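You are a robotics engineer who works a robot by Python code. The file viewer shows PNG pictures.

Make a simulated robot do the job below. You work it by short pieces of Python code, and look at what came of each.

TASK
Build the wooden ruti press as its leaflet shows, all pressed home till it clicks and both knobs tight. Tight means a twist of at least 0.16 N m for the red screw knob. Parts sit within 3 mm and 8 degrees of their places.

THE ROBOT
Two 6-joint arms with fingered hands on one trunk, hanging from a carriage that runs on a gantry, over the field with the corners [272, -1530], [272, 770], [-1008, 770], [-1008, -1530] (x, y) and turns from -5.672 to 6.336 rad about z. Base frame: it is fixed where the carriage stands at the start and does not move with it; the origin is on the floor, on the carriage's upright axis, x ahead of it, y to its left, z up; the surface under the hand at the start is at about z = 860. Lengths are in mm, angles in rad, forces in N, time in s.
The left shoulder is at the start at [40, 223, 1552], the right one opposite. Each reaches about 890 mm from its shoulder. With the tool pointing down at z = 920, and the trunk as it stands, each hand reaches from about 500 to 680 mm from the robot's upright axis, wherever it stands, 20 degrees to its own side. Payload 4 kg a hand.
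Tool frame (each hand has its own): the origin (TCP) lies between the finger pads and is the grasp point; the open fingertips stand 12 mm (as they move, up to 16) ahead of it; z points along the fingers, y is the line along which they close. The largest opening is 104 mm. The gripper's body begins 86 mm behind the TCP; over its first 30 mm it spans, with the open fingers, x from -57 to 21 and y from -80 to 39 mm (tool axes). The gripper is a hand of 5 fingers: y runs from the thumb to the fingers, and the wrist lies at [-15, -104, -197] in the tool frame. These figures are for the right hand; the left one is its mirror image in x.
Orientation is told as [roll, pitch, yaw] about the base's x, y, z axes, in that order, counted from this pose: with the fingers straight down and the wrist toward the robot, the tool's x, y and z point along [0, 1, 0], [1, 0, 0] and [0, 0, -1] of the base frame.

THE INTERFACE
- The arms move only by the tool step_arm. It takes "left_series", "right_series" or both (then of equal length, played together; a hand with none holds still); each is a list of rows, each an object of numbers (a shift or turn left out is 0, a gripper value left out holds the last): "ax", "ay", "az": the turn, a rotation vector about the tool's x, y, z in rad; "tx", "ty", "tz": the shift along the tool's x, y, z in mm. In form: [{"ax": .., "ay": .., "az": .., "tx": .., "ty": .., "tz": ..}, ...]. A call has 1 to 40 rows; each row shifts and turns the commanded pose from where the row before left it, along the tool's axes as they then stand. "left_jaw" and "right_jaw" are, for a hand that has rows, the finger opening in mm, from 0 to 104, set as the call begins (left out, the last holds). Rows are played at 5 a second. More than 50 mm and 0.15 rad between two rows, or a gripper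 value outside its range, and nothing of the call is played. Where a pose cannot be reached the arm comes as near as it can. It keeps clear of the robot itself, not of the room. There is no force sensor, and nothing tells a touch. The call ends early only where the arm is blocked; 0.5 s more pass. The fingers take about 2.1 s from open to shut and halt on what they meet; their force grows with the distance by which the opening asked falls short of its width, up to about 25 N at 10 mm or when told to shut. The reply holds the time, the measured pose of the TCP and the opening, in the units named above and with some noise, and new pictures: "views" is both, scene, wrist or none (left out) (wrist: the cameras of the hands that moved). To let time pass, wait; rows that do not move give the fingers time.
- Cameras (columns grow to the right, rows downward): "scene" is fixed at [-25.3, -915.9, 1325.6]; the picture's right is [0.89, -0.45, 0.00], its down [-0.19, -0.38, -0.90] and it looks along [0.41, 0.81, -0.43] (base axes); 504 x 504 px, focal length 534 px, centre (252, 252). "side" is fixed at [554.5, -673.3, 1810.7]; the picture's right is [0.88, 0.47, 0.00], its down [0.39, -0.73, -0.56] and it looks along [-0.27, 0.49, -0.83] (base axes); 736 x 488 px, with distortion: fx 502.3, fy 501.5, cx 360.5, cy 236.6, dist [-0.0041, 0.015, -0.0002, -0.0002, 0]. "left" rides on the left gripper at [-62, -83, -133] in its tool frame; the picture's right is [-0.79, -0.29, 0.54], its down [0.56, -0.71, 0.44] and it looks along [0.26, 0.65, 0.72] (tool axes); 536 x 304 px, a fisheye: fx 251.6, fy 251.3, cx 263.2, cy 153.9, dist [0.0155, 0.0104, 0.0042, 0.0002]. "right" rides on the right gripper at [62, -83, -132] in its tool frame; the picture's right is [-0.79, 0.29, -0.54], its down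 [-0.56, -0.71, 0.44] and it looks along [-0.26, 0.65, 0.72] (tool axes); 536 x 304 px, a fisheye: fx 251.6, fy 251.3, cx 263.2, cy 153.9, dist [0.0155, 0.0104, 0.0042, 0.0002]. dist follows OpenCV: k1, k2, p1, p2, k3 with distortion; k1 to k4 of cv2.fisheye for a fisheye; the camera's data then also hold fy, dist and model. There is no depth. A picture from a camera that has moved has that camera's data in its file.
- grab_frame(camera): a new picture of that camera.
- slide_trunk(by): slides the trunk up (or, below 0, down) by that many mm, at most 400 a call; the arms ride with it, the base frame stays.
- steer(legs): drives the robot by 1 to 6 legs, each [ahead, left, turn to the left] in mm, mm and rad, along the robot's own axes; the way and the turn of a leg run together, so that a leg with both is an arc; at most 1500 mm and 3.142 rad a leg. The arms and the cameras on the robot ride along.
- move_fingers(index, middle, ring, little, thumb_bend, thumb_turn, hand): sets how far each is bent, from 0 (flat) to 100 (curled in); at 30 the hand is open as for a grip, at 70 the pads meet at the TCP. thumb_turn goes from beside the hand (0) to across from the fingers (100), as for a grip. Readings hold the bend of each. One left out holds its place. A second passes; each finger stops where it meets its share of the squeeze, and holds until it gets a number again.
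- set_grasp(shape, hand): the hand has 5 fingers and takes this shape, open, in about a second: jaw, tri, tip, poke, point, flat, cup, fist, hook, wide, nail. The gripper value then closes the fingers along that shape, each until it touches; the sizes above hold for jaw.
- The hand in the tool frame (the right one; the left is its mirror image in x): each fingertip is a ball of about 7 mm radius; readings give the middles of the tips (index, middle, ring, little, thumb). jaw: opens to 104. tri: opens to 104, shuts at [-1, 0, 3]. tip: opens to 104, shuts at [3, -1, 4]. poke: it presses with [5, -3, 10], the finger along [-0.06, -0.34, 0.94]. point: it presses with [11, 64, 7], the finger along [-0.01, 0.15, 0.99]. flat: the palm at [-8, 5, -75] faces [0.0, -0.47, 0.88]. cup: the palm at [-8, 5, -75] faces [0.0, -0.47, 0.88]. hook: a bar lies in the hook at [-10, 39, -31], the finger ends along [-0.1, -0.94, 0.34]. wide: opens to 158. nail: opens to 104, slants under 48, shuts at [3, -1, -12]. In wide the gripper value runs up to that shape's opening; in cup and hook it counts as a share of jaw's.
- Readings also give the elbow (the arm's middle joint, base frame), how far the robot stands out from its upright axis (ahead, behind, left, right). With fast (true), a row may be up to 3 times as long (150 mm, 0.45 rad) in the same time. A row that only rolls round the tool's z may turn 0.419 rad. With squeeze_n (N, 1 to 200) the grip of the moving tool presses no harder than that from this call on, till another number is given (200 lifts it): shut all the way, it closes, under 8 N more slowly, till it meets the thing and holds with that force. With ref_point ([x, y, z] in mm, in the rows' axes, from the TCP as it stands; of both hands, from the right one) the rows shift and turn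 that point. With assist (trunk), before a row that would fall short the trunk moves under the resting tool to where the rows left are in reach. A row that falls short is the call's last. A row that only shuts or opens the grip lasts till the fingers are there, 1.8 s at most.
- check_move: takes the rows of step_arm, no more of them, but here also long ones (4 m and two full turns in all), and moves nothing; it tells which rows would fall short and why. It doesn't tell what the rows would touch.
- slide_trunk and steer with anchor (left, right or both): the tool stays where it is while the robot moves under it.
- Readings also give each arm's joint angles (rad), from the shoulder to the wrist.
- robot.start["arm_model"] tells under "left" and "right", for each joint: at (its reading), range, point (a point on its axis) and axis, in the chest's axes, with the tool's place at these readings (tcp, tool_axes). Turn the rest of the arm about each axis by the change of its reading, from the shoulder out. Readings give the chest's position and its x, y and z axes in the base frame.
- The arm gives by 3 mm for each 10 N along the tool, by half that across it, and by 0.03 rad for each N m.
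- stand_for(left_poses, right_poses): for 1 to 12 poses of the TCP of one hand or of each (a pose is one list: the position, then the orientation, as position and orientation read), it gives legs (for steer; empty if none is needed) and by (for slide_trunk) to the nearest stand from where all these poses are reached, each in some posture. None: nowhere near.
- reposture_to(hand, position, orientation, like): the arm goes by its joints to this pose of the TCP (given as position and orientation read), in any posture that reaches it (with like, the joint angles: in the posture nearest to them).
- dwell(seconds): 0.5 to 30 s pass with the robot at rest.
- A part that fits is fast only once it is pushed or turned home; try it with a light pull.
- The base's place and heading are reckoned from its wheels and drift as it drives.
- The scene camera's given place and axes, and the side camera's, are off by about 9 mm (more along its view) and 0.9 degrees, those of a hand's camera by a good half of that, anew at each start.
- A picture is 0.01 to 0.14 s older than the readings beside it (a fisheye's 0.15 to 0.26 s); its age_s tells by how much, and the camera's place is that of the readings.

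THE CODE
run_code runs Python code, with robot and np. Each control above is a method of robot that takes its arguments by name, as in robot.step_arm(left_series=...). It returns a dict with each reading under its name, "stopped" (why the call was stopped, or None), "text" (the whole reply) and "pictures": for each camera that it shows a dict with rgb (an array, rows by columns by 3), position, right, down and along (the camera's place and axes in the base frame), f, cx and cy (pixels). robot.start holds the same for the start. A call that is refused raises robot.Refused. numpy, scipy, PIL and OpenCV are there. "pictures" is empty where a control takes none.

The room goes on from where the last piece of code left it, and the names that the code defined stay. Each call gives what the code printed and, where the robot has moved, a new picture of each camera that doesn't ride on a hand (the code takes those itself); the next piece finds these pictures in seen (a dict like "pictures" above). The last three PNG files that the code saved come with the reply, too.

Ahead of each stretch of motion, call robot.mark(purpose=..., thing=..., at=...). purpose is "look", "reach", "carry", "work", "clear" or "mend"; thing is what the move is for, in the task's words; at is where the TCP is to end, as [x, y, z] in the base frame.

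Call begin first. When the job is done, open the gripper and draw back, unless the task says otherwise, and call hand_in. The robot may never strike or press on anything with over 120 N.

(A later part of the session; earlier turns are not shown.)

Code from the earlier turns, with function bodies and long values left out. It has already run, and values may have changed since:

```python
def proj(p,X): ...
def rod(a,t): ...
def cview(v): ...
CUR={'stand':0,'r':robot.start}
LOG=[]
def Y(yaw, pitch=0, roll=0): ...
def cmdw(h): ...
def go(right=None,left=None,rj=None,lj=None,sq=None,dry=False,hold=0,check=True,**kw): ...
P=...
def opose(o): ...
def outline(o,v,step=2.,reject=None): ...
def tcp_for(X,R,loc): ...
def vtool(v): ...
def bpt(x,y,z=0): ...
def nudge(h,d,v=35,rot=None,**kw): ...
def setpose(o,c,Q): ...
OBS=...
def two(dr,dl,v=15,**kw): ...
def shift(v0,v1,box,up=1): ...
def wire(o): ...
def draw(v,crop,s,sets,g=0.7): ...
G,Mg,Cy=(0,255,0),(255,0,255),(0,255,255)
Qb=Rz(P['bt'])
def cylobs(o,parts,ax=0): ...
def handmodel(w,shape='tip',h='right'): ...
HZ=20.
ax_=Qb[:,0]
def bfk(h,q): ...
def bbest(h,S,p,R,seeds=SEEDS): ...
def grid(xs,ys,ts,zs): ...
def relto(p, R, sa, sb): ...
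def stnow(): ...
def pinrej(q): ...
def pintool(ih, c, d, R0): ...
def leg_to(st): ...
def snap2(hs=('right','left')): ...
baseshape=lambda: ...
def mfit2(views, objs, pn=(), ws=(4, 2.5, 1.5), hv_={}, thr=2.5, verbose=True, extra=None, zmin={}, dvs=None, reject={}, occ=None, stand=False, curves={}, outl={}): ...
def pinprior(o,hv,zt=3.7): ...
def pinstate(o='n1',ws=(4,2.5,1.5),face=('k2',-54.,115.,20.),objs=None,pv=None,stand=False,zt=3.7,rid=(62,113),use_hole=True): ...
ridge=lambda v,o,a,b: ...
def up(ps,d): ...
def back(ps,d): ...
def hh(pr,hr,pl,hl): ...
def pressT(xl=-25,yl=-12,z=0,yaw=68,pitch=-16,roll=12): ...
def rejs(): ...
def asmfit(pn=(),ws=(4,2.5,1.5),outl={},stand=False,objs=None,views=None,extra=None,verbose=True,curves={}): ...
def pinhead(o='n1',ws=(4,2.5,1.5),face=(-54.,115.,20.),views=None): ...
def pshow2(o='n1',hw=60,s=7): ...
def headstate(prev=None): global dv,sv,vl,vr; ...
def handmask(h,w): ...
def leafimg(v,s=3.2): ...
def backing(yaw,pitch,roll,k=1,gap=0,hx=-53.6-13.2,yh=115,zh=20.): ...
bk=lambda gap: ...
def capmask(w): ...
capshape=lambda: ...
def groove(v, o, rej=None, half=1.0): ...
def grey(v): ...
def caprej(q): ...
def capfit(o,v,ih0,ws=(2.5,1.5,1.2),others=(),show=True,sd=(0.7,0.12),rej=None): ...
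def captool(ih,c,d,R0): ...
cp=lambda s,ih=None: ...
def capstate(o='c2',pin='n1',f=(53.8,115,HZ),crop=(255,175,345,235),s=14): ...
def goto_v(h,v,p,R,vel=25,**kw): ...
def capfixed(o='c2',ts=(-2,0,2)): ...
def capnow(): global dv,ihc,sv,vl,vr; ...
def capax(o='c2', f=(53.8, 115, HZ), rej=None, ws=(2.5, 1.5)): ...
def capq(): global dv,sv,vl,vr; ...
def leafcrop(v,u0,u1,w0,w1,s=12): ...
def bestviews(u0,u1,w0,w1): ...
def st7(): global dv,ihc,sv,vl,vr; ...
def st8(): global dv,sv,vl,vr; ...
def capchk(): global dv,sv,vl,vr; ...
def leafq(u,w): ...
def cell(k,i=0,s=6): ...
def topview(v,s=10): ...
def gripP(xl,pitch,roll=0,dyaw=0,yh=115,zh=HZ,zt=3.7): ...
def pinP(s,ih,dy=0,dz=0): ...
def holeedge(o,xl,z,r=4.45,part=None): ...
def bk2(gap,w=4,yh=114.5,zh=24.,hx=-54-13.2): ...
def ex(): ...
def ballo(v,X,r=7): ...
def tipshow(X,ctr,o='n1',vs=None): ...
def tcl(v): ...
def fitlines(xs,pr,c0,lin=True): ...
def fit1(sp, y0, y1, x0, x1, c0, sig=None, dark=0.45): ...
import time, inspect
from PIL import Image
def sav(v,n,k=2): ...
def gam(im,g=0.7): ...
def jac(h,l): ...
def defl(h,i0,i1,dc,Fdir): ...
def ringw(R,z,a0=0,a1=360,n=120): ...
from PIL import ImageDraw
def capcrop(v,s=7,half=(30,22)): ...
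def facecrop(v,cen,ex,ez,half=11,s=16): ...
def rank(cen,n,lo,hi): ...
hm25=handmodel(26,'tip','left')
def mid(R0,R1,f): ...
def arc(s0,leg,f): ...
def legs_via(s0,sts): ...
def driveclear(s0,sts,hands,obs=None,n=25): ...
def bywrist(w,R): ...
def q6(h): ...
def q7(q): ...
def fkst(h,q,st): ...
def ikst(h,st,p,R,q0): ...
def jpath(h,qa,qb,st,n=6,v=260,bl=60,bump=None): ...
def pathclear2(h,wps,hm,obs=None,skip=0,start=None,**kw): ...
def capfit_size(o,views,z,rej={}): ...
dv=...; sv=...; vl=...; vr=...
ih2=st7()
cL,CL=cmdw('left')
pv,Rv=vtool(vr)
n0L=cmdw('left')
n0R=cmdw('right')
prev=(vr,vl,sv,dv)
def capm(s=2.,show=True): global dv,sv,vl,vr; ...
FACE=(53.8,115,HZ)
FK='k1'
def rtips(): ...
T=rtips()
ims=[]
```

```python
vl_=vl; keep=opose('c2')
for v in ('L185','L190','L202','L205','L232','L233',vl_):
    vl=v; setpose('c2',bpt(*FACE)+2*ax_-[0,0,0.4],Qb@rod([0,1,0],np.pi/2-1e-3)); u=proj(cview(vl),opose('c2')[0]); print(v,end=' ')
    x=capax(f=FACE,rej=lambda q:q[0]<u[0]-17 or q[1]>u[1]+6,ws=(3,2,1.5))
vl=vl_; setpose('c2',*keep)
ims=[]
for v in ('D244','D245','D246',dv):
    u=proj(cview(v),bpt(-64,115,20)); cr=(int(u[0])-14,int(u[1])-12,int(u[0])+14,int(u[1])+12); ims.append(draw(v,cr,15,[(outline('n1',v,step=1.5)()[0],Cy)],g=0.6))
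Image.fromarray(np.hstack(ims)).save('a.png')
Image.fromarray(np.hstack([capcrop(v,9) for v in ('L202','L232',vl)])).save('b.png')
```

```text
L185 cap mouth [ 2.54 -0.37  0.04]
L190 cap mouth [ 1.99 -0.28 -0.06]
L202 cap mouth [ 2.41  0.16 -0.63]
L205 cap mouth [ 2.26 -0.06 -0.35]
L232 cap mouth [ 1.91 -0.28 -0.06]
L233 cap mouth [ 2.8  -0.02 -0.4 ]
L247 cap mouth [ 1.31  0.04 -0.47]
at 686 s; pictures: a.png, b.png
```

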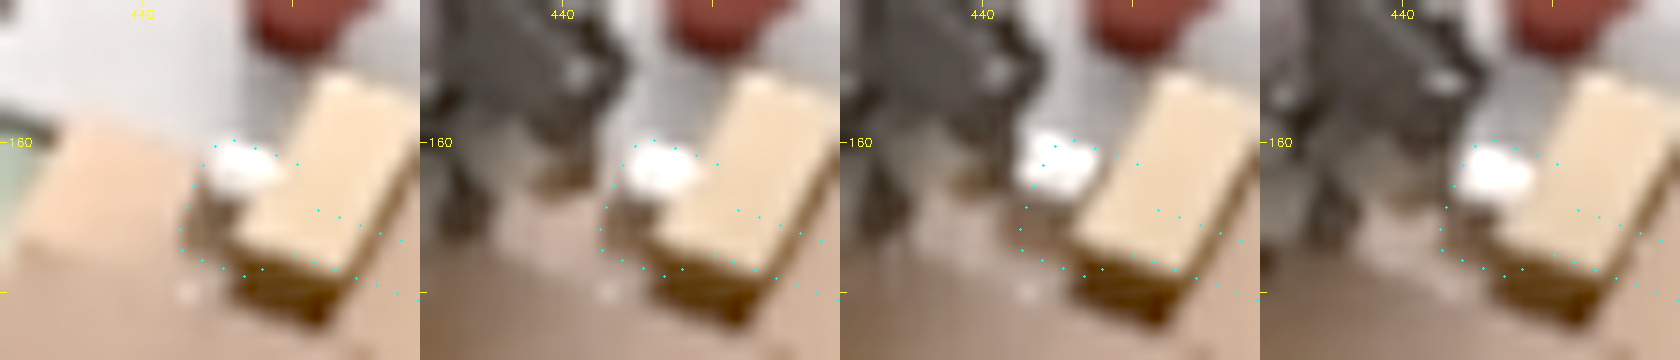

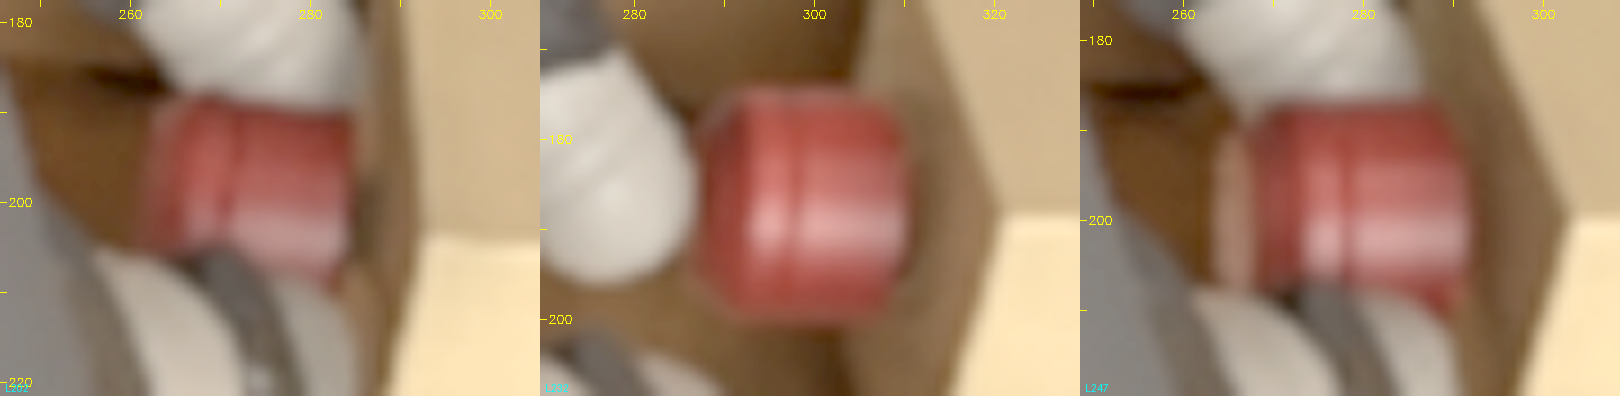

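```python
for v in ('L184','L185','L186','L190','L191','L202','L205','L206','L207','L208','L230','L231','L232','L233','L234','L235',vl):
    d=(cview(v)['position']-bpt(53.8+17,115,HZ))@Qb; print(v,d.round(0),'angle %.1f'%np.degrees(np.arcsin(d[0]/np.linalg.norm(d))))
def capcrop2(v,s=9):
    u=proj(cview(v),bpt(53.8+10,115,HZ)[None])[0]; cr=(int(u[0])-23,int(u[1])-18,int(u[0])+23,int(u[1])+18)
    im=Image.fromarray(draw(v,cr,s,[],g=0.5)); ImageDraw.Draw(im).text((5,im.size[1]-14),v,fill=(0,255,255)); return np.array(im)
vs=('L185','L189','L190','L191','L204','L205','L207','L208','L231','L232','L233','L234')
Image.fromarray(np.vstack([np.hstack([capcrop2(v) for v in vs[r*4:r*4+4]]) for r in range(3)])).save('a.png')
```

```text
L184 [ 18. 121. 106.] angle 6.3
L185 [ 15. 121. 107.] angle 5.5
L186 [ 17. 123. 106.] angle 5.9
L190 [ 31. 136. 108.] angle 10.3
L191 [ 23. 125. 111.] angle 7.9
L202 [  6. 127. 110.] angle 2.1
L205 [ 20. 139. 106.] angle 6.6
L206 [ 20. 138. 106.] angle 6.4
L207 [ 19. 139. 106.] angle 6.4
L208 [ 14. 128. 110.] angle 4.6
L230 [ 24. 124. 109.] angle 8.1
L231 [ 40. 135. 105.] angle 13.0
L232 [ 33. 135. 108.] angle 10.8
L233 [ 31. 135. 109.] angle 10.1
L234 [ 29. 126. 110.] angle 9.7
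L235 [ 28. 124. 110.] angle 9.7
L247 [ 35. 121. 108.] angle 12.2
at 686 s; pictures: a.png
```

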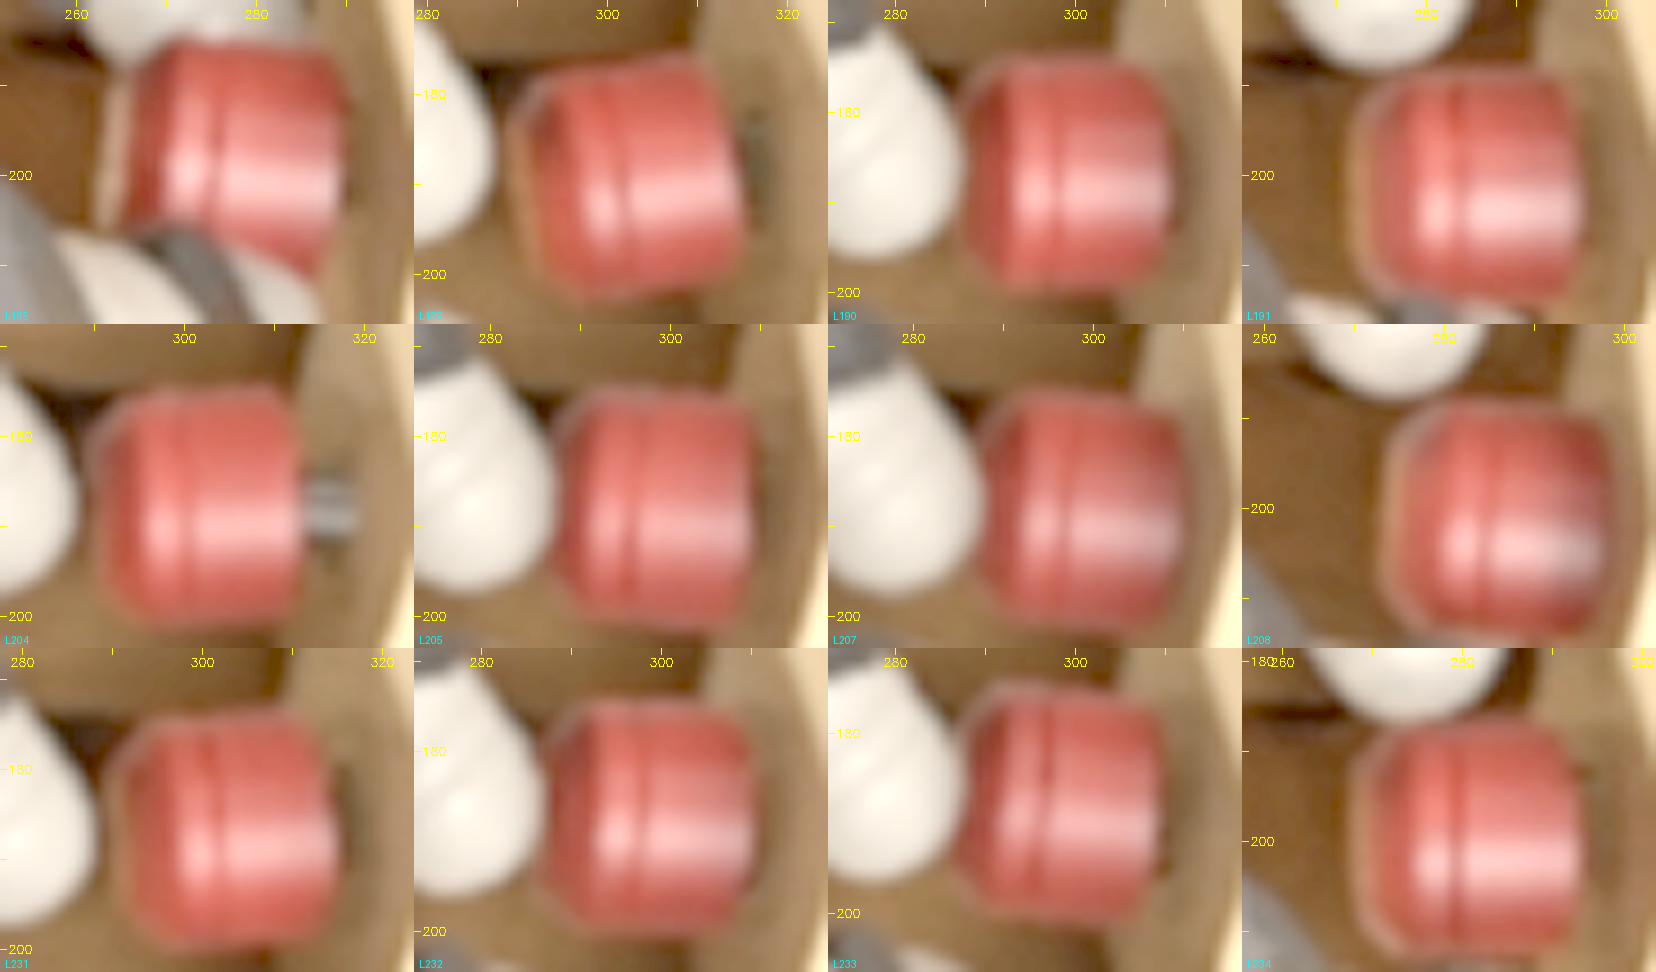

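```python
prev=(vr,vl,sv,dv)
two(4.5*ax_,-3.5*ax_,v=8,hold=1,sq=25)
capm(1.3); T=rtips()
ims=[]
for v in ('D244',prev[3],dv):
    u=proj(cview(v),bpt(-64,115,20)); cr=(int(u[0])-14,int(u[1])-12,int(u[0])+14,int(u[1])+12); ims.append(draw(v,cr,15,[(outline('n1',v,step=1.5)()[0],Cy)],g=0.6))
Image.fromarray(np.hstack(ims)).save('a.png')
```

```text
r t=687.7 pos [325.7 142.2 905.8] err [-6.2  1.6  0.4] roterr [0.02 0.38 0.59] w 5.4 chest 1579
l t=687.7 pos [477.  148.4 907.2] err [7.3 1.1 0.9] roterr [ 0.24 -0.72  0.85] w 11.6 chest 1579
tips [[7.7, -12.1, 4.6], [9.8, 11.4, -5.8]] errL [ 6.5 -1.   0.1] errR [-3.8  2.1 -0.3]
cap mouth [ 1.41 -0.18 -0.2 ]
scene shift [0.04 0.02 1.   0.26] side [ 0.04  0.02  1.01 -0.51]
right tips [[-82.4, 9.5, -0.9], [-71.1, 0.2, 3.7], [-82.3, -10.0, -11.3]] [-9.4, 7.6, 2.7]
at 688 s; pictures: scene, side, b.png, a.png
```

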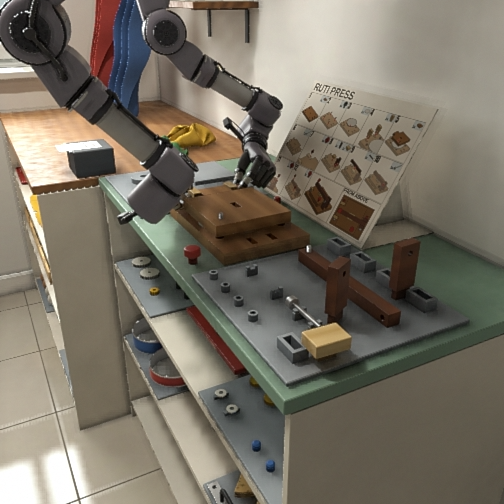

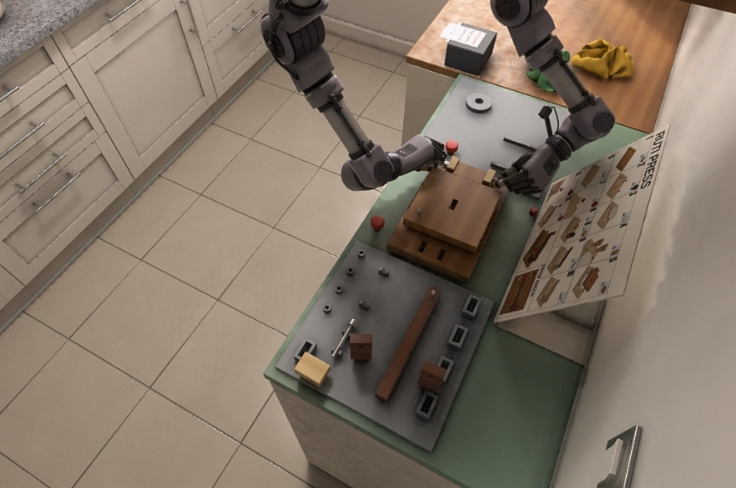

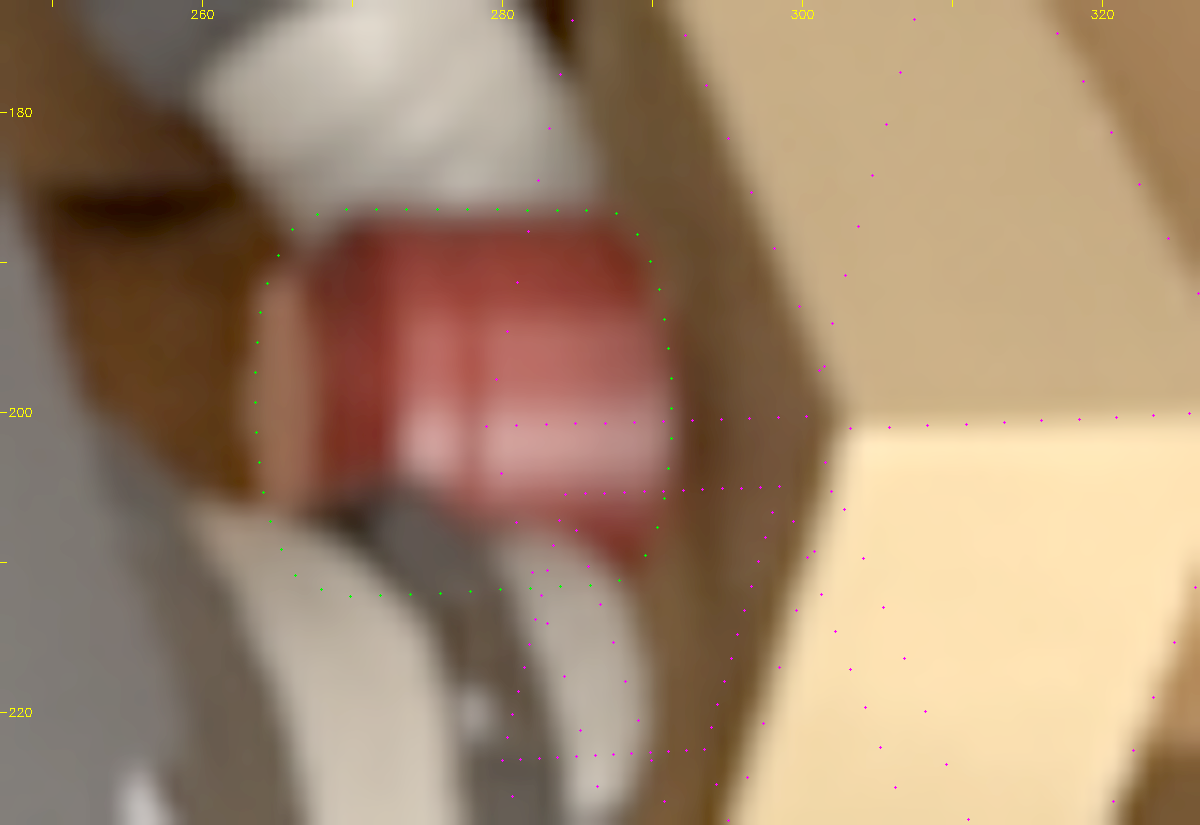

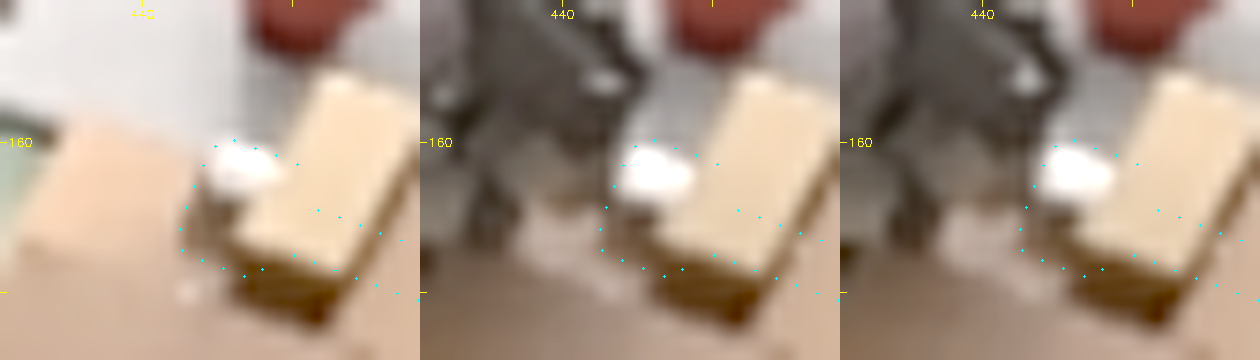

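```python
prev=(vr,vl,sv,dv)
two(-11*ax_,7.5*ax_,v=25,sq=9)
x0=capm(1.5); Image.open('b.png').save('c.png'); prev=(vr,vl,sv,dv)
nudge('left',4.5*ax_,v=8,hold=1)
x1=capm(3)
```

```text
r t=688.8 pos [323.  139.2 906.2] err [ 2.2 -1.2  0.8] roterr [-0.17 -0.18 -0.04] w 5.1 chest 1579
l t=688.8 pos [477.5 148.7 907.1] err [0.2 1.4 0.8] roterr [ 0.15 -0.28  0.23] w 13.6 chest 1579
tips [[7.6, -11.9, 2.4], [9.8, 13.1, -5.7]] errL [-0.8 -0.9 -0.3] errR [ 3.9  0.  -0. ]
cap mouth [ 0.92  0.03 -0.44]
scene shift [0.03 0.02 0.98 0.44] side [0.05 0.05 0.97 1.21]
l t=690.1 pos [478.4 149.7 907. ] err [-3.4  2.3  0.7] roterr [ 0.1   0.04 -0.14] w 14.0 chest 1579
tips [[7.7, -12.2, 2.6], [9.4, 13.7, -5.2]] errL [-4.1 -0.6 -1. ] errR [ 2.4 -0.3 -0.3]
cap mouth [ 4.96  0.31 -0.74]
scene shift [0.05 0.04 0.99 0.97] side [ 0.02 -0.01  1.   -0.3 ]
at 690 s; pictures: scene, side, c.png, b.png
```

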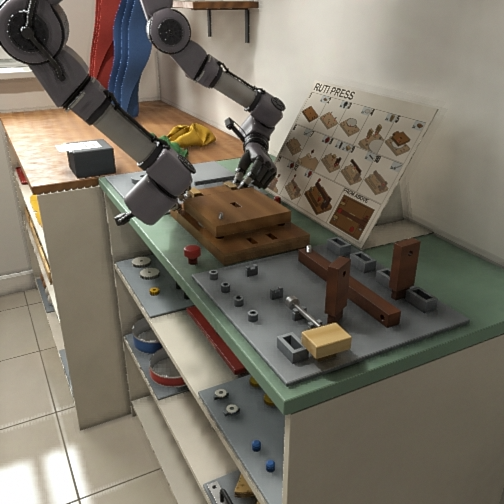

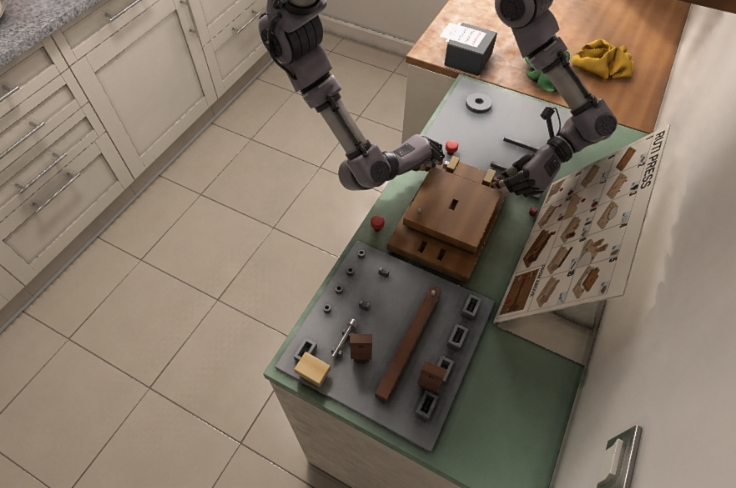

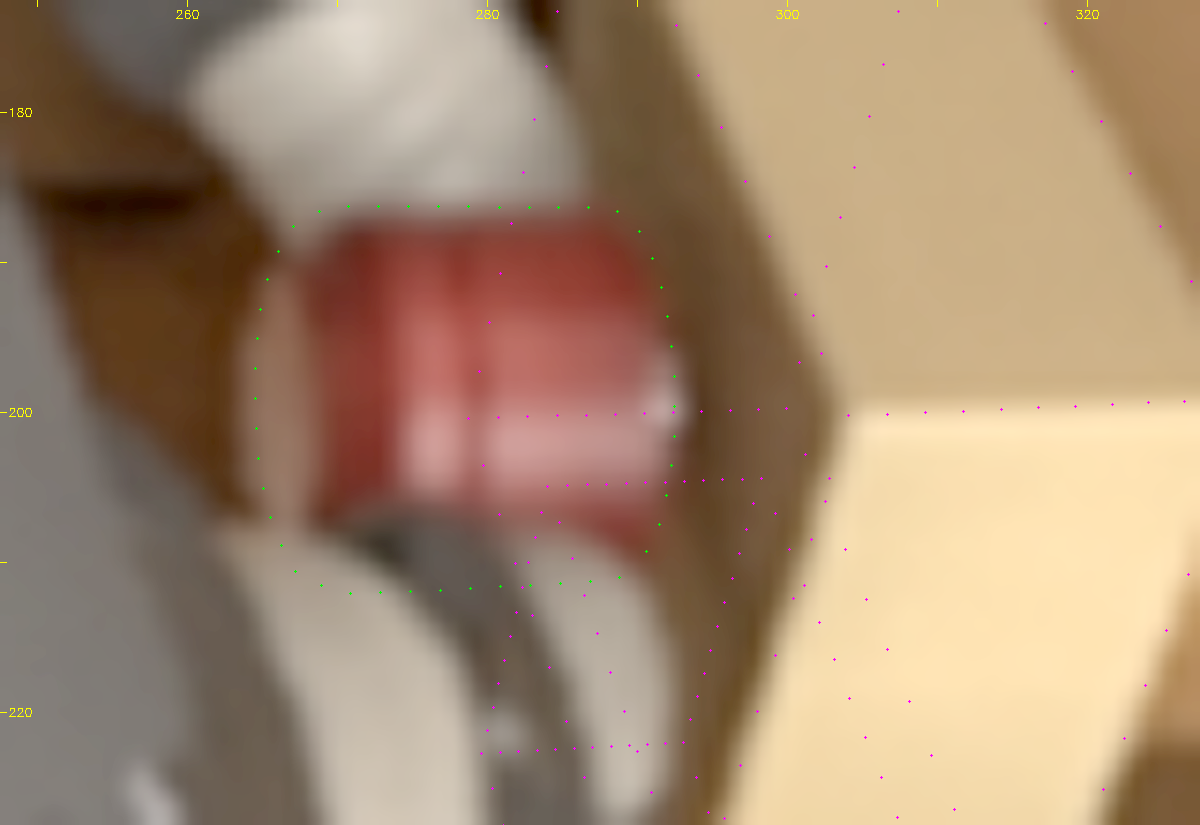

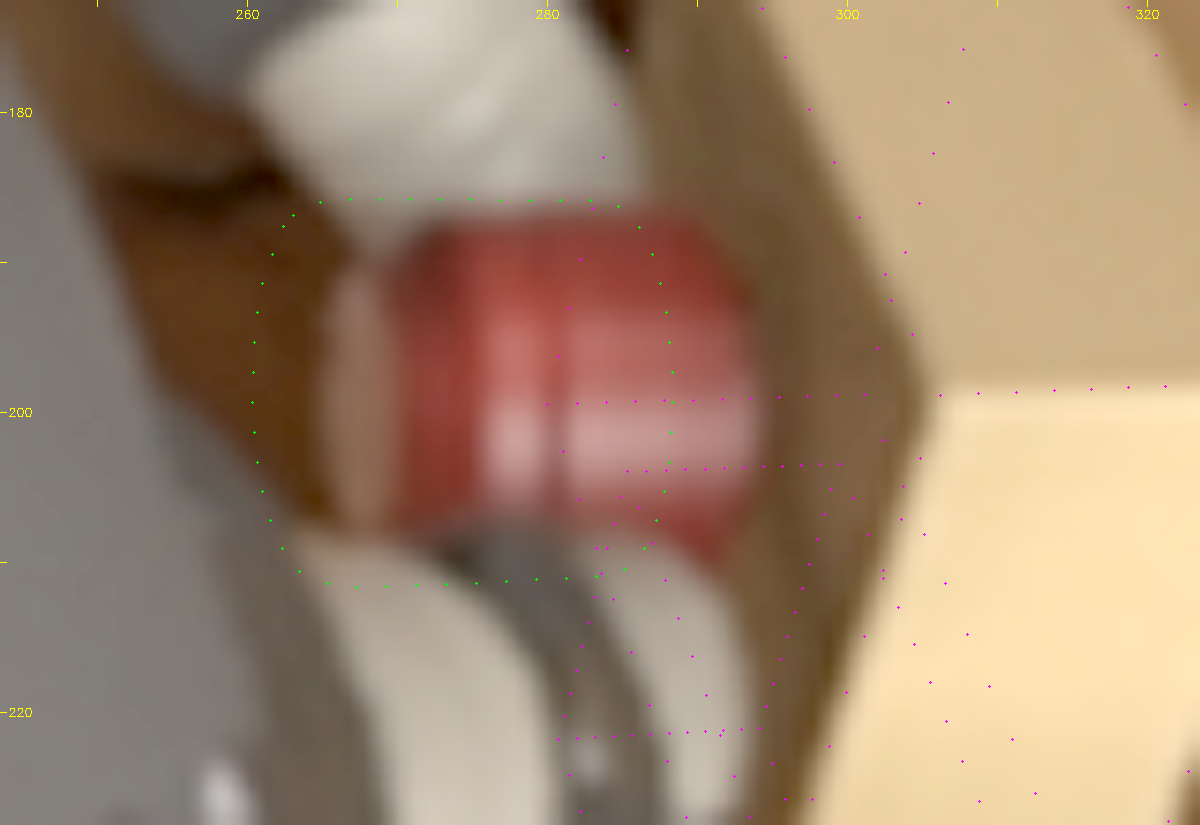

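```python
prev0=prev; prev=(vr,vl,sv,dv)
nudge('left',2.5*ax_,v=6,hold=2)
x1=capm(1.3); print('since before the pull: scene',shift(prev0[2],sv,(215,240,300,268)),'side',shift(prev0[3],dv,(385,235,480,285)),shift(prev0[3],dv,(445,165,500,190)))
Image.fromarray(np.hstack([capcrop(v,9) for v in (prev0[1],prev[1],vl)])).save('a.png')
```

```text
l t=691.2 pos [479.1 149.3 905.5] err [-5.2  1.9 -0.8] roterr [ 0.1   0.04 -0.14] w 13.1 chest 1578
tips [[8.2, -12.1, 2.6], [9.4, 13.0, -7.0]] errL [-6.2 -0.5 -1. ] errR [ 1.8  0.  -0.5]
cap mouth [ 1.3   0.37 -0.87]
scene shift [ 0.01 -0.02  1.01 -0.71] side [0.05 0.05 1.   0.3 ]
since before the pull: scene [ 0.03  0.02  1.   -0.07] side [ 0.03  0.01  1.   -0.02] [0.05 0.04 0.98 1.52]
at 691 s; pictures: scene, side, b.png, a.png
```

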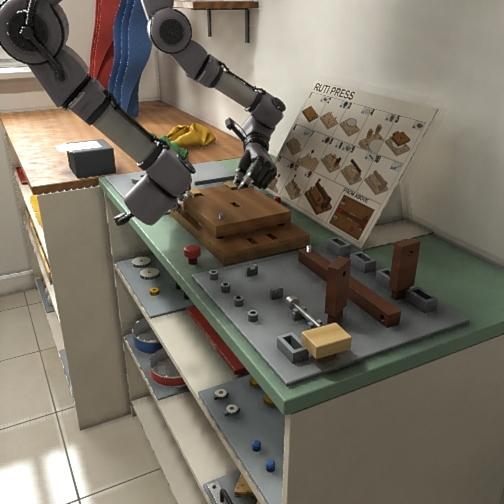

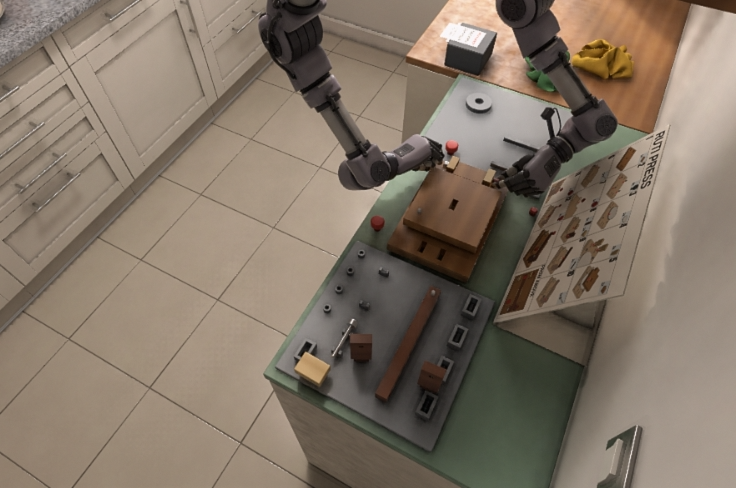

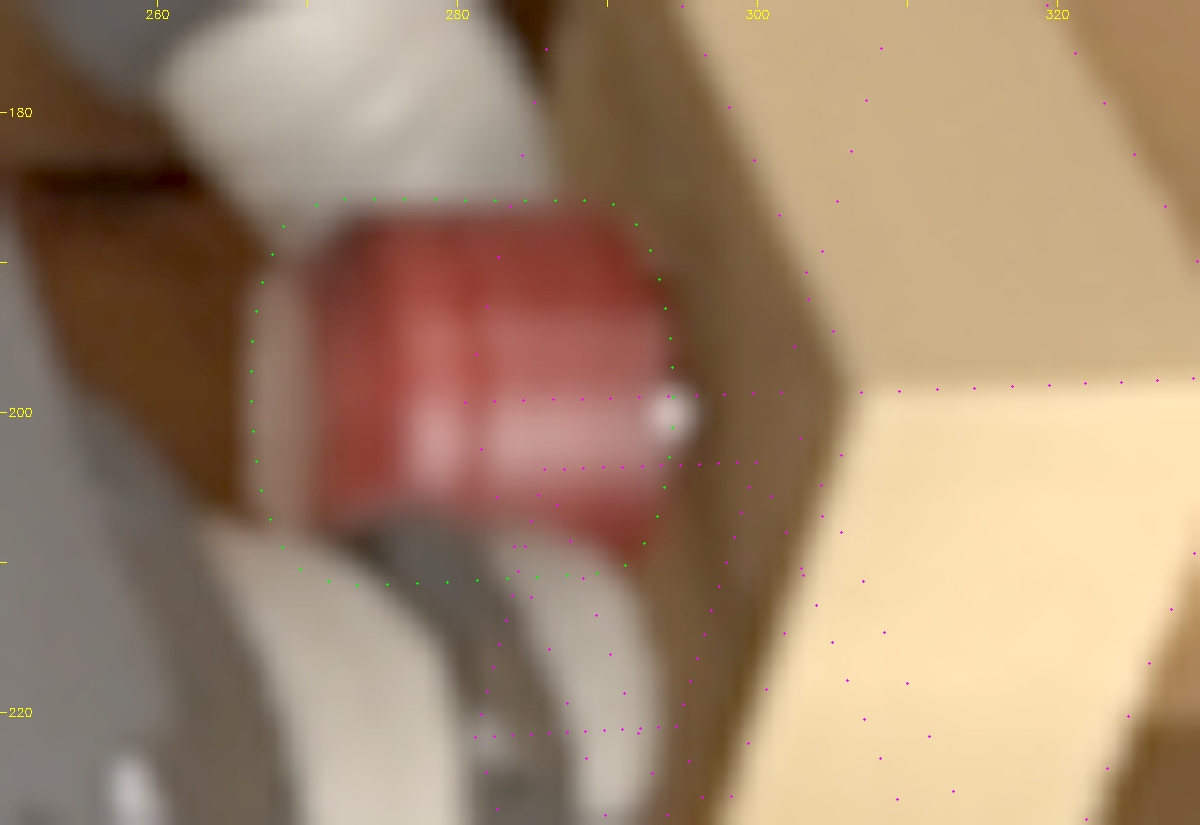

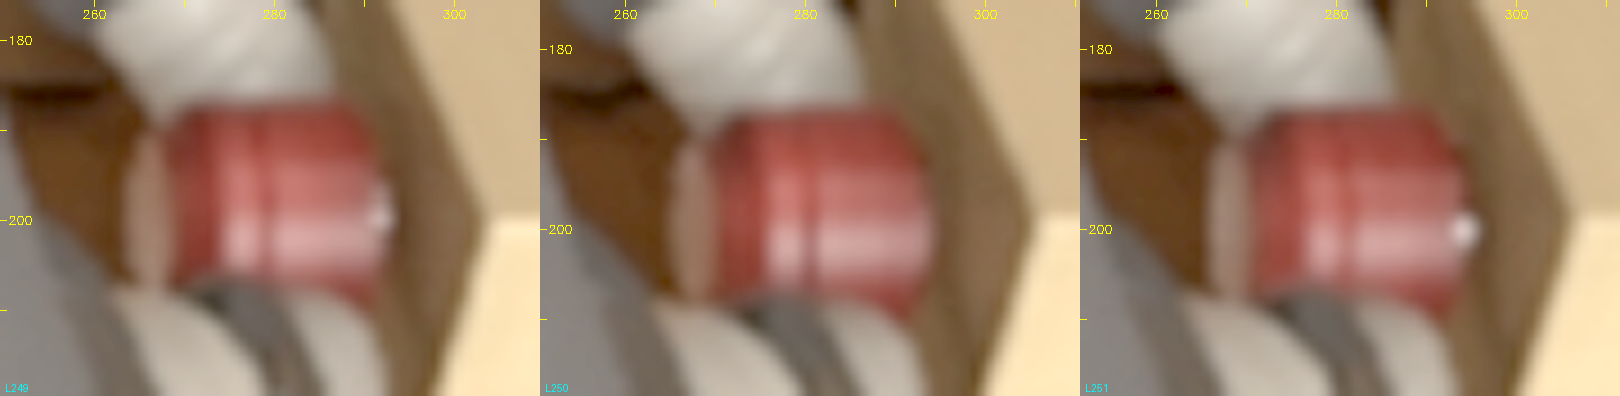

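```python
print(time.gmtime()[3:5],{k:round(P[k],1) for k in ('ow','ol','oh','gw','gl','gh','gth','tw_','tl_','th')})
for o in ('o1','o2','g'): print(o,opose(o)[0].round(1),np.degrees(P[o+'.t']).round(1))
def gp(c,yaw,roll=8,pitch=0): R=Y(yaw,pitch,roll); return tcp_for(np.asarray(c,float),R,[-1,-1,4]),R
S=grid(np.arange(-100,271,40),np.arange(-300,401,50),np.arange(-0.8,1.41,0.2),[1540,1622])
t0=time.time(); SCO={}
def sco(name,p,R,h='right'):
    SCO[name]=bbest(h,S,p,R)[0]; return SCO[name]
t1,t2,tg_=np.degrees([P['o1.t'],P['o2.t'],P['g.t']])
for nm,c,yaws in (('o1',opose('o1')[0]+[0,0,72],(t1,t1+180)),('o2',opose('o2')[0]+[0,0,72],(t2,t2+180)),('g',opose('g')[0]+[0,0,12],(tg_,tg_+90,tg_+180)),('m1',bpt(-22,-115,72),(0,)),('m2',bpt(22,-115,72),(0,)),('lm',bpt(0,0,44),(0,-90,90))):
    for y_ in yaws:
        s=sco((nm,round(y_)),*gp(c,y_)); print(nm,round(y_),(s>0.05).sum(),round(time.time()-t0))
```

```text
(13, 56) {'ow': 8.8, 'ol': 19.8, 'oh': 79.8, 'gw': 19.8, 'gl': 27.4, 'gh': 19.8, 'gth': 18.0, 'tw_': 5.8, 'tl_': 14.7, 'th': 20.0}
o1 [ 388.5 -365.8  887.6] -62.5
o2 [ 525.7 -356.9  887.9] -86.8
g [ 322.5 -435.7  885.3] -92.2
o1 -63 1217 3
o1 117 1033 5
o2 -87 1238 7
o2 93 835 9
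g -92 1120 11
g -2 813 14
g 88 1012 15
m1 0 904 20
m2 0 1011 24
lm 0 821 28
lm -90 561 30
lm 90 1363 33
at 691 s; pictures: none, as the robot has not moved
```

```python
def comb(keys,n=5):
    s=np.min([SCO[k] for k in keys],0); i=np.argsort(-s)[:n]; print(keys,(s>0.05).sum()); 
    for j in i: print('    ',S[j].round(2),s[j].round(2))
comb([('o1',-63),('m1',0)]); comb([('o2',-87),('m2',0)]); comb([('o2',-87),('m1',0)]); comb([('g',-92),('lm',0)]); comb([('g',-2),('lm',90)]); comb([('g',88),('lm',0)]);comb([('g',-2),('lm',-90)])
comb([('o1',-63),('m1',0),('o2',-87),('m2',0)]); comb([('o1',-63),('m1',0),('o2',-87),('m2',0),('g',-2),('lm',90)]); comb([('o1',-63),('m1',0),('o2',-87),('m2',0),('g',-92),('lm',0)])
```

```text
[('o1', -63), ('m1', 0)] 574
     [ -60.  250.   -0. 1540.] 0.39
     [-100.   250.     0.2 1540. ] 0.38
     [-100.   200.     0.2 1540. ] 0.37
     [  20.   300.    -0.2 1540. ] 0.37
     [-100.   150.     0.2 1540. ] 0.36
[('o2', -87), ('m2', 0)] 562
     [-100. -150.    1. 1622.] 0.37
     [-100. -100.    1. 1622.] 0.35
     [-100.     0.     0.6 1540. ] 0.35
     [-100.   100.     0.6 1540. ] 0.34
     [-100.  -100.     0.8 1540. ] 0.34
[('o2', -87), ('m1', 0)] 480
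     [-100. -100.    1. 1622.] 0.36
     [-100.  -50.    1. 1622.] 0.31
     [-100.   -50.     0.8 1622. ] 0.31
     [ -60.  -50.    1. 1622.] 0.31
     [-100.     0.     0.6 1540. ] 0.3
[('g', -92), ('lm', 0)] 237
     [-100.   150.     0.6 1540. ] 0.37
     [ -60.   200.     0.4 1540. ] 0.35
     [-100.   200.     0.6 1540. ] 0.32
     [ -20.   200.     0.4 1540. ] 0.31
     [ -60.   200.     0.6 1540. ] 0.31
[('g', -2), ('lm', 90)] 138
     [-100.   150.     0.2 1540. ] 0.26
     [  60.   200.     0.2 1540. ] 0.22
     [-100. -300.    1. 1540.] 0.21
     [-100.  -150.     1.2 1622. ] 0.21
     [ -60.   150.     0.2 1540. ] 0.21
[('g', 88), ('lm', 0)] 45
     [-100.  -250.     1.2 1622. ] 0.24
     [ -60.  -200.     1.2 1622. ] 0.2
     [-100.  -200.     1.2 1622. ] 0.19
     [-100.  -300.     1.2 1622. ] 0.19
     [-100.  -50.    1. 1540.] 0.17
[('g', -2), ('lm', -90)] 11
     [-100.  -100.     1.2 1622. ] 0.15
     [ -60.  -100.     1.2 1622. ] 0.12
     [-100.  -150.     1.2 1622. ] 0.12
     [ -20.  -100.     1.2 1622. ] 0.1
     [ -60.  -150.     1.2 1622. ] 0.09
[('o1', -63), ('m1', 0), ('o2', -87), ('m2', 0)] 371
     [-100. -100.    1. 1622.] 0.31
     [-100.   -50.     0.8 1622. ] 0.31
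     [-100.     0.     0.6 1540. ] 0.3
     [-100. -150.    1. 1622.] 0.29
     [-100.    50.     0.6 1540. ] 0.29
[('o1', -63), ('m1', 0), ('o2', -87), ('m2', 0), ('g', -2), ('lm', 90)] 64
     [  60.   200.     0.2 1540. ] 0.22
     [-100.  -150.     1.2 1622. ] 0.21
     [ -60.   150.     0.2 1540. ] 0.21
     [-100.   150.     0.4 1540. ] 0.21
     [  20.   200.     0.2 1540. ] 0.2
[('o1', -63), ('m1', 0), ('o2', -87), ('m2', 0), ('g', -92), ('lm', 0)] 148
     [ -60.   200.     0.4 1540. ] 0.27
     [  20.   250.     0.2 1540. ] 0.27
     [ 100.  300.   -0. 1540.] 0.25
     [-100.     0.     0.8 1622. ] 0.25
     [  60.   250.     0.2 1540. ] 0.24
at 691 s; pictures: none, as the robot has not moved
```

```python
for i in (163,164,165,166,167,168,172,235,241): print(i,LOG[i]['right_position'],LOG[i]['right_orientation'],LOG[i]['robot x, y, heading'],LOG[i]['right_joint angles'])
sco('lvp',*gp((458,-292,882),0)); sco('lvq',*gp(bpt(0,2,66),0)); sco('lvh',*gp(bpt(0,2,115),0)); sco('lvph',*gp((458,-292,1000),0))
sco('o1h',*gp(opose('o1')[0]+[0,0,130],t1)); sco('o2h',*gp(opose('o2')[0]+[0,0,130],t2)); sco('m1h',*gp(bpt(-22,-115,125),0)); sco('gh',*gp(bpt(-60,-200,130),-45)); sco('lmh',*gp(bpt(0,0,130),0))
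K6=[('o1',-63),('m1',0),('o2',-87),('m2',0),('g',-92),('lm',0),'o1h','o2h','m1h','gh','lmh']
comb(K6,8); comb(K6+['lvp','lvq','lvh','lvph'],14)
```

```text
163 [341.5, -200.9, 889.1] [0.007, -0.003, 0.004] [19.3, 64.0, 0.02] [-0.286, 0.005, 0.0, 1.264, -0.01, -0.33, 0.03]
164 [341.9, -199.6, 887.2] [0.005, -0.003, 0.005] [19.3, 64.0, 0.02] [-0.283, 0.005, 0.0, 1.258, -0.01, -0.326, 0.028]
165 [340.9, -196.4, 934.1] [0.005, -0.003, 0.004] [19.3, 63.9, 0.02] [-0.368, 0.002, 0.0, 1.497, -0.012, -0.482, 0.028]
166 [259.1, -73.5, 961.0] [0.034, -0.004, 1.915] [19.3, 63.9, 0.02] [-0.202, -0.094, 0.0, 1.583, 0.508, -1.635, -1.923]
167 [242.1, 137.8, 960.4] [0.032, -0.005, 1.64] [46.6, 337.6, -0.253] [-0.202, -0.094, 0.0, 1.583, 0.508, -1.634, -1.922]
168 [264.1, 143.8, 912.2] [0.023, -0.004, 1.644] [48.2, 338.9, -0.256] [-0.084, -0.103, 0.0, 1.302, 0.503, -1.48, -2.002]
172 [332.8, 143.6, 911.9] [0.023, -0.004, 1.644] [48.2, 338.9, -0.256] [0.124, -0.12, 0.0, 1.058, 0.494, -1.433, -1.995]
235 [335.4, 144.0, 909.3] [-0.001, 0.312, 1.59] [196.1, 402.2, -0.257] [-0.396, -0.115, 0.0, 1.723, 0.213, -1.431, -1.923]
241 [248.2, 142.4, 912.2] [0.011, 0.036, 1.616] [196.1, 402.2, -0.257] [-0.555, 0.161, 0.0, 1.794, 0.735, -1.449, -1.963]
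[('o1', -63), ('m1', 0), ('o2', -87), ('m2', 0), ('g', -92), ('lm', 0), 'o1h', 'o2h', 'm1h', 'gh', 'lmh'] 66
     [-100.   150.     0.4 1540. ] 0.21
     [-100.     0.     0.8 1622. ] 0.2
     [ -60.   100.     0.6 1622. ] 0.19
     [ -20.   250.     0.2 1540. ] 0.18
     [ -20.   150.     0.4 1622. ] 0.16
     [-100.   -50.     0.8 1622. ] 0.16
     [  60.  300.   -0. 1540.] 0.15
     [  20.   250.     0.2 1540. ] 0.15
[('o1', -63), ('m1', 0), ('o2', -87), ('m2', 0), ('g', -92), ('lm', 0), 'o1h', 'o2h', 'm1h', 'gh', 'lmh', 'lvp', 'lvq', 'lvh', 'lvph'] 29
     [ -20.   250.     0.2 1540. ] 0.18
     [-100.   150.     0.4 1540. ] 0.15
     [ -20.   200.     0.2 1540. ] 0.13
     [ -60.   200.     0.2 1540. ] 0.13
     [ 100.  300.   -0. 1540.] 0.12
     [ 140.   300.    -0.2 1540. ] 0.12
     [-100.   100.     0.4 1540. ] 0.11
     [  20.   250.     0.2 1540. ] 0.1
     [ 180.  250.   -0. 1622.] 0.09
     [  20.   200.     0.2 1540. ] 0.09
     [  20.  250.   -0. 1540.] 0.09
     [ 140.  300.   -0. 1540.] 0.09
     [-100. -200.    1. 1540.] 0.09
     [  60.   200.     0.2 1622. ] 0.09
at 691 s; pictures: none, as the robot has not moved
```

```python
S=grid(np.arange(-40,201,20),np.arange(160,361,20),np.arange(-0.25,0.41,0.1),[1540,1579]); SCO={}
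PZ={'o1':gp(opose('o1')[0]+[0,0,72],t1),'o2':gp(opose('o2')[0]+[0,0,72],t2),'g':gp(opose('g')[0]+[0,0,12],tg_),'m1':gp(bpt(-22,-115,60),0),'m2':gp(bpt(22,-115,60),0),'lm':gp(bpt(0,0,32),0),
 'lvp':gp((458,-292,882),0),'lvq':gp(bpt(0,2,66),0),'lvh':gp(bpt(0,2,110),0),'lvph':gp((458,-250,1000),0),'o1h':gp(opose('o1')[0]+[0,0,120],t1),'o2h':gp(opose('o2')[0]+[0,0,120],t2),'m1h':gp(bpt(-22,-115,120),0),'gh':gp(bpt(-70,-200,100),-45),'lmh':gp(bpt(0,0,90),0),
 'pp':gp((341,-345,884),0,0),'pi0':gp(bpt(-100,-115,66),90,0),'pi1':gp(bpt(-52,-115,66),90,0)}
for k,(p,R) in PZ.items(): sco(k,p,R)
comb(list(PZ)[:-3],8); comb(list(PZ),10)
s=np.min([SCO[k] for k in PZ],0); j=np.argmax(s-(S[:,3]<1560)*0.03); print(S[j],{k:round(SCO[k][j],2) for k in PZ})
```

```text
['o1', 'o2', 'g', 'm1', 'm2', 'lm', 'lvp', 'lvq', 'lvh', 'lvph', 'o1h', 'o2h', 'm1h', 'gh', 'lmh'] 228
     [ -40.    220.      0.25 1540.  ] 0.21
     [   0.    240.      0.15 1540.  ] 0.2
     [ -40.    200.      0.25 1540.  ] 0.2
     [   0.    260.      0.15 1540.  ] 0.2
     [  20.    260.      0.15 1540.  ] 0.19
     [  40.    280.      0.05 1540.  ] 0.19
     [  20.    240.      0.15 1540.  ] 0.19
     [ -20.    200.      0.25 1579.  ] 0.18
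['o1', 'o2', 'g', 'm1', 'm2', 'lm', 'lvp', 'lvq', 'lvh', 'lvph', 'o1h', 'o2h', 'm1h', 'gh', 'lmh', 'pp', 'pi0', 'pi1'] 180
     [  40.    280.      0.05 1540.  ] 0.19
     [  20.    260.      0.05 1540.  ] 0.18
     [ 160.    280.     -0.05 1579.  ] 0.18
     [  60.    280.      0.05 1540.  ] 0.17
     [ 140.    280.     -0.05 1579.  ] 0.17
     [  80.    260.      0.05 1579.  ] 0.17
     [ 100.    260.      0.05 1579.  ] 0.16
     [ 180.    280.     -0.05 1579.  ] 0.16
     [ 120.    260.      0.05 1579.  ] 0.16
     [  40.    260.      0.05 1540.  ] 0.16
[ 160.    280.     -0.05 1579.  ] {'o1': np.float64(0.21), 'o2': np.float64(0.35), 'g': np.float64(0.21), 'm1': np.float64(0.24), 'm2': np.float64(0.29), 'lm': np.float64(0.19), 'lvp': np.float64(0.24), 'lvq': np.float64(0.18), 'lvh': np.float64(0.18), 'lvph': np.float64(0.21), 'o1h': np.float64(0.27), 'o2h': np.float64(0.47), 'm1h': np.float64(0.19), 'gh': np.float64(0.27), 'lmh': np.float64(0.19), 'pp': np.float64(0.25), 'pi0': np.float64(0.31), 'pi1': np.float64(0.35)}
at 691 s; pictures: none, as the robot has not moved
```

```python
stD=(160,280,-0.05,1579); s0=stnow(); cL,CL=cmdw('left'); cR,CR=cmdw('right')
setpose('c2',bpt(53.8+1.3,115,HZ-0.4),Qb@rod([0,1,0],np.pi/2-1e-3)); OBS['capA']=cylobs('c2',[(8.6,0,15)]) if False else (lambda X,c=bpt(53.8+9,115,HZ):np.linalg.norm(X-c,axis=1)-10.5)
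hm32=handmodel(32,'tri','right')
hov=(PZ['o1'][0]+[0,0,48],PZ['o1'][1]); b,q=bbest('right',np.array([stD],float),*hov); qh=q[0]; print(qh.round(2),q6('right'))
w1=(cR+[-14,-4,22],CR,70,12); q1_,E=ikst('right',s0,w1[0],w1[1],q6('right'))
wr=[w1]+[(w[0]+[0,0,dz],)+tuple(w[1:]) for w,dz in zip(jpath('right',q1_,qh,s0,n=6,v=280,bump=[0,0.06,0,0,0,0]),(15,25,25,20,10,0))]
print([w[0].round().tolist() for w in wr]); print(pathclear2('right',wr,hm32,skip=6))
wl=[(cL+Qb@[11,0,1],CL,35,6),(cL+Qb@[16,15,35],CL,80,20),(cL+Qb@[5,30,75],CL,80)]
print(pathclear2('left',wl,handmodel(26,'tip','left'),skip=10))
go(right=wr,left=wl,dry=True,wmax=0.7)
print(driveclear(s0,[stD],{'left':(*wl[-1][:2],hm25),'right':(*wr[-1][:2],hm32)}),relto(*wl[-1][:2],s0,stD)[0].round())
```

```text
[-0.67  0.86  1.49 -0.04 -0.55  1.76] [-0.567 -0.072  1.335  1.6   -1.178 -2.709]
[[307.0, 136.0, 927.0], [215.0, 21.0, 880.0], [161.0, -116.0, 873.0], [152.0, -249.0, 887.0], [184.0, -368.0, 915.0], [245.0, -464.0, 956.0], [323.0, -528.0, 1011.0]]
{'knobA': (5.7, 24), 'table': (11.1, 22), 'base': (17.8, 6), 'lid': (18.0, 6), 'pin1': (25.1, 6)}
{'lid': (1.8, 10), 'base': (4.8, 10), 'capA': (5.5, 10), 'leaf': (9.0, 19), 'k1': (12.3, 10)}
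30 rows every row is in reach
left fingertips at the last pose, as now bent (base frame): [[481.0, 165.0, 988.0], [534.0, 197.0, 1014.0], [550.0, 199.0, 1006.0], [564.0, 203.0, 997.0], [482.0, 190.0, 978.0]]
right fingertips at the last pose, as now bent (base frame): [[339.0, -540.0, 1008.0], [323.0, -543.0, 1005.0], [296.0, -535.0, 1062.0], [279.0, -537.0, 1066.0], [327.0, -522.0, 1008.0]]
({'left': {'k1': (54.4, 151), 'leaf': (58.1, 151), 'capA': (64.6, 151), 'lid': (68.4, 151)}, 'right': {'o1': (31.9, 259), 'g': (93.5, 228), 'o2': (100.8, 280), 'pin2': (112.5, 280)}}, 226) [413. 358. 981.]
at 691 s; pictures: scene, side
```

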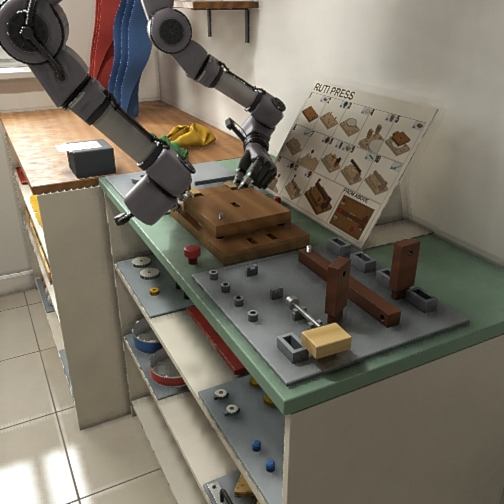

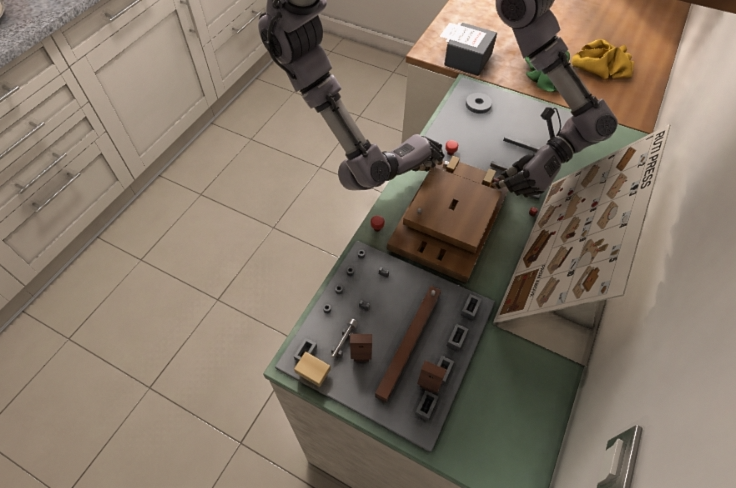

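```python
jp=jpath('right',q1_,qh,s0,n=6,v=280,bump=[0,0.06,0,0,0,0]); wr=[w1]
for i,w in enumerate(jp):
    f=(i+1)/6; ln=w1[0]+(jp[-1][0]-w1[0])*f; p=0.45*w[0]+0.55*ln; p[2]=max(ln[2],955) if i<5 else p[2]; wr.append((p,)+tuple(w[1:]))
hm4=handmodel(4,'tri','right'); print([w[0].round().tolist() for w in wr]); pc_=pathclear2('right',wr,hm4,skip=6); print(pc_)
robot.mark(purpose='clear',thing='red cap',at=[float(x) for x in wl[-1][0]])
go(left=[(cL-4*ax_,CL,12)],lj=26,sq=200,hold=2)
print(CUR['r']['left_fingertips'][0],CUR['r']['left_fingertips'][4])
go(right=wr,left=wl,dry=True,wmax=0.7);
```

```text
[[307.0, 136.0, 927.0], [267.0, 23.0, 955.0], [244.0, -99.0, 955.0], [242.0, -220.0, 969.0], [257.0, -334.0, 983.0], [287.0, -439.0, 997.0], [323.0, -528.0, 1011.0]]
{'lid': (14.6, 8), 'pin1': (23.1, 6), 'base': (26.1, 6), 'k2': (32.2, 6), 'knobA': (43.1, 31)}
l t=692.5 pos [479.9 150.9 907.1] err [-0.4  3.5  0.8] roterr [ 0.09 -0.24 -0.01] w 26.5 chest 1578
[-6.2, 19.2, 4.1] [0.0, -19.9, 3.5]
30 rows every row is in reach
left fingertips at the last pose, as now bent (base frame): [[483.0, 158.0, 989.0], [528.0, 196.0, 1008.0], [543.0, 202.0, 1001.0], [558.0, 205.0, 993.0], [481.0, 196.0, 976.0]]
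right fingertips at the last pose, as now bent (base frame): [[339.0, -539.0, 1007.0], [323.0, -543.0, 1005.0], [296.0, -535.0, 1061.0], [279.0, -537.0, 1066.0], [327.0, -522.0, 1008.0]]
at 692 s; pictures: scene, side
```

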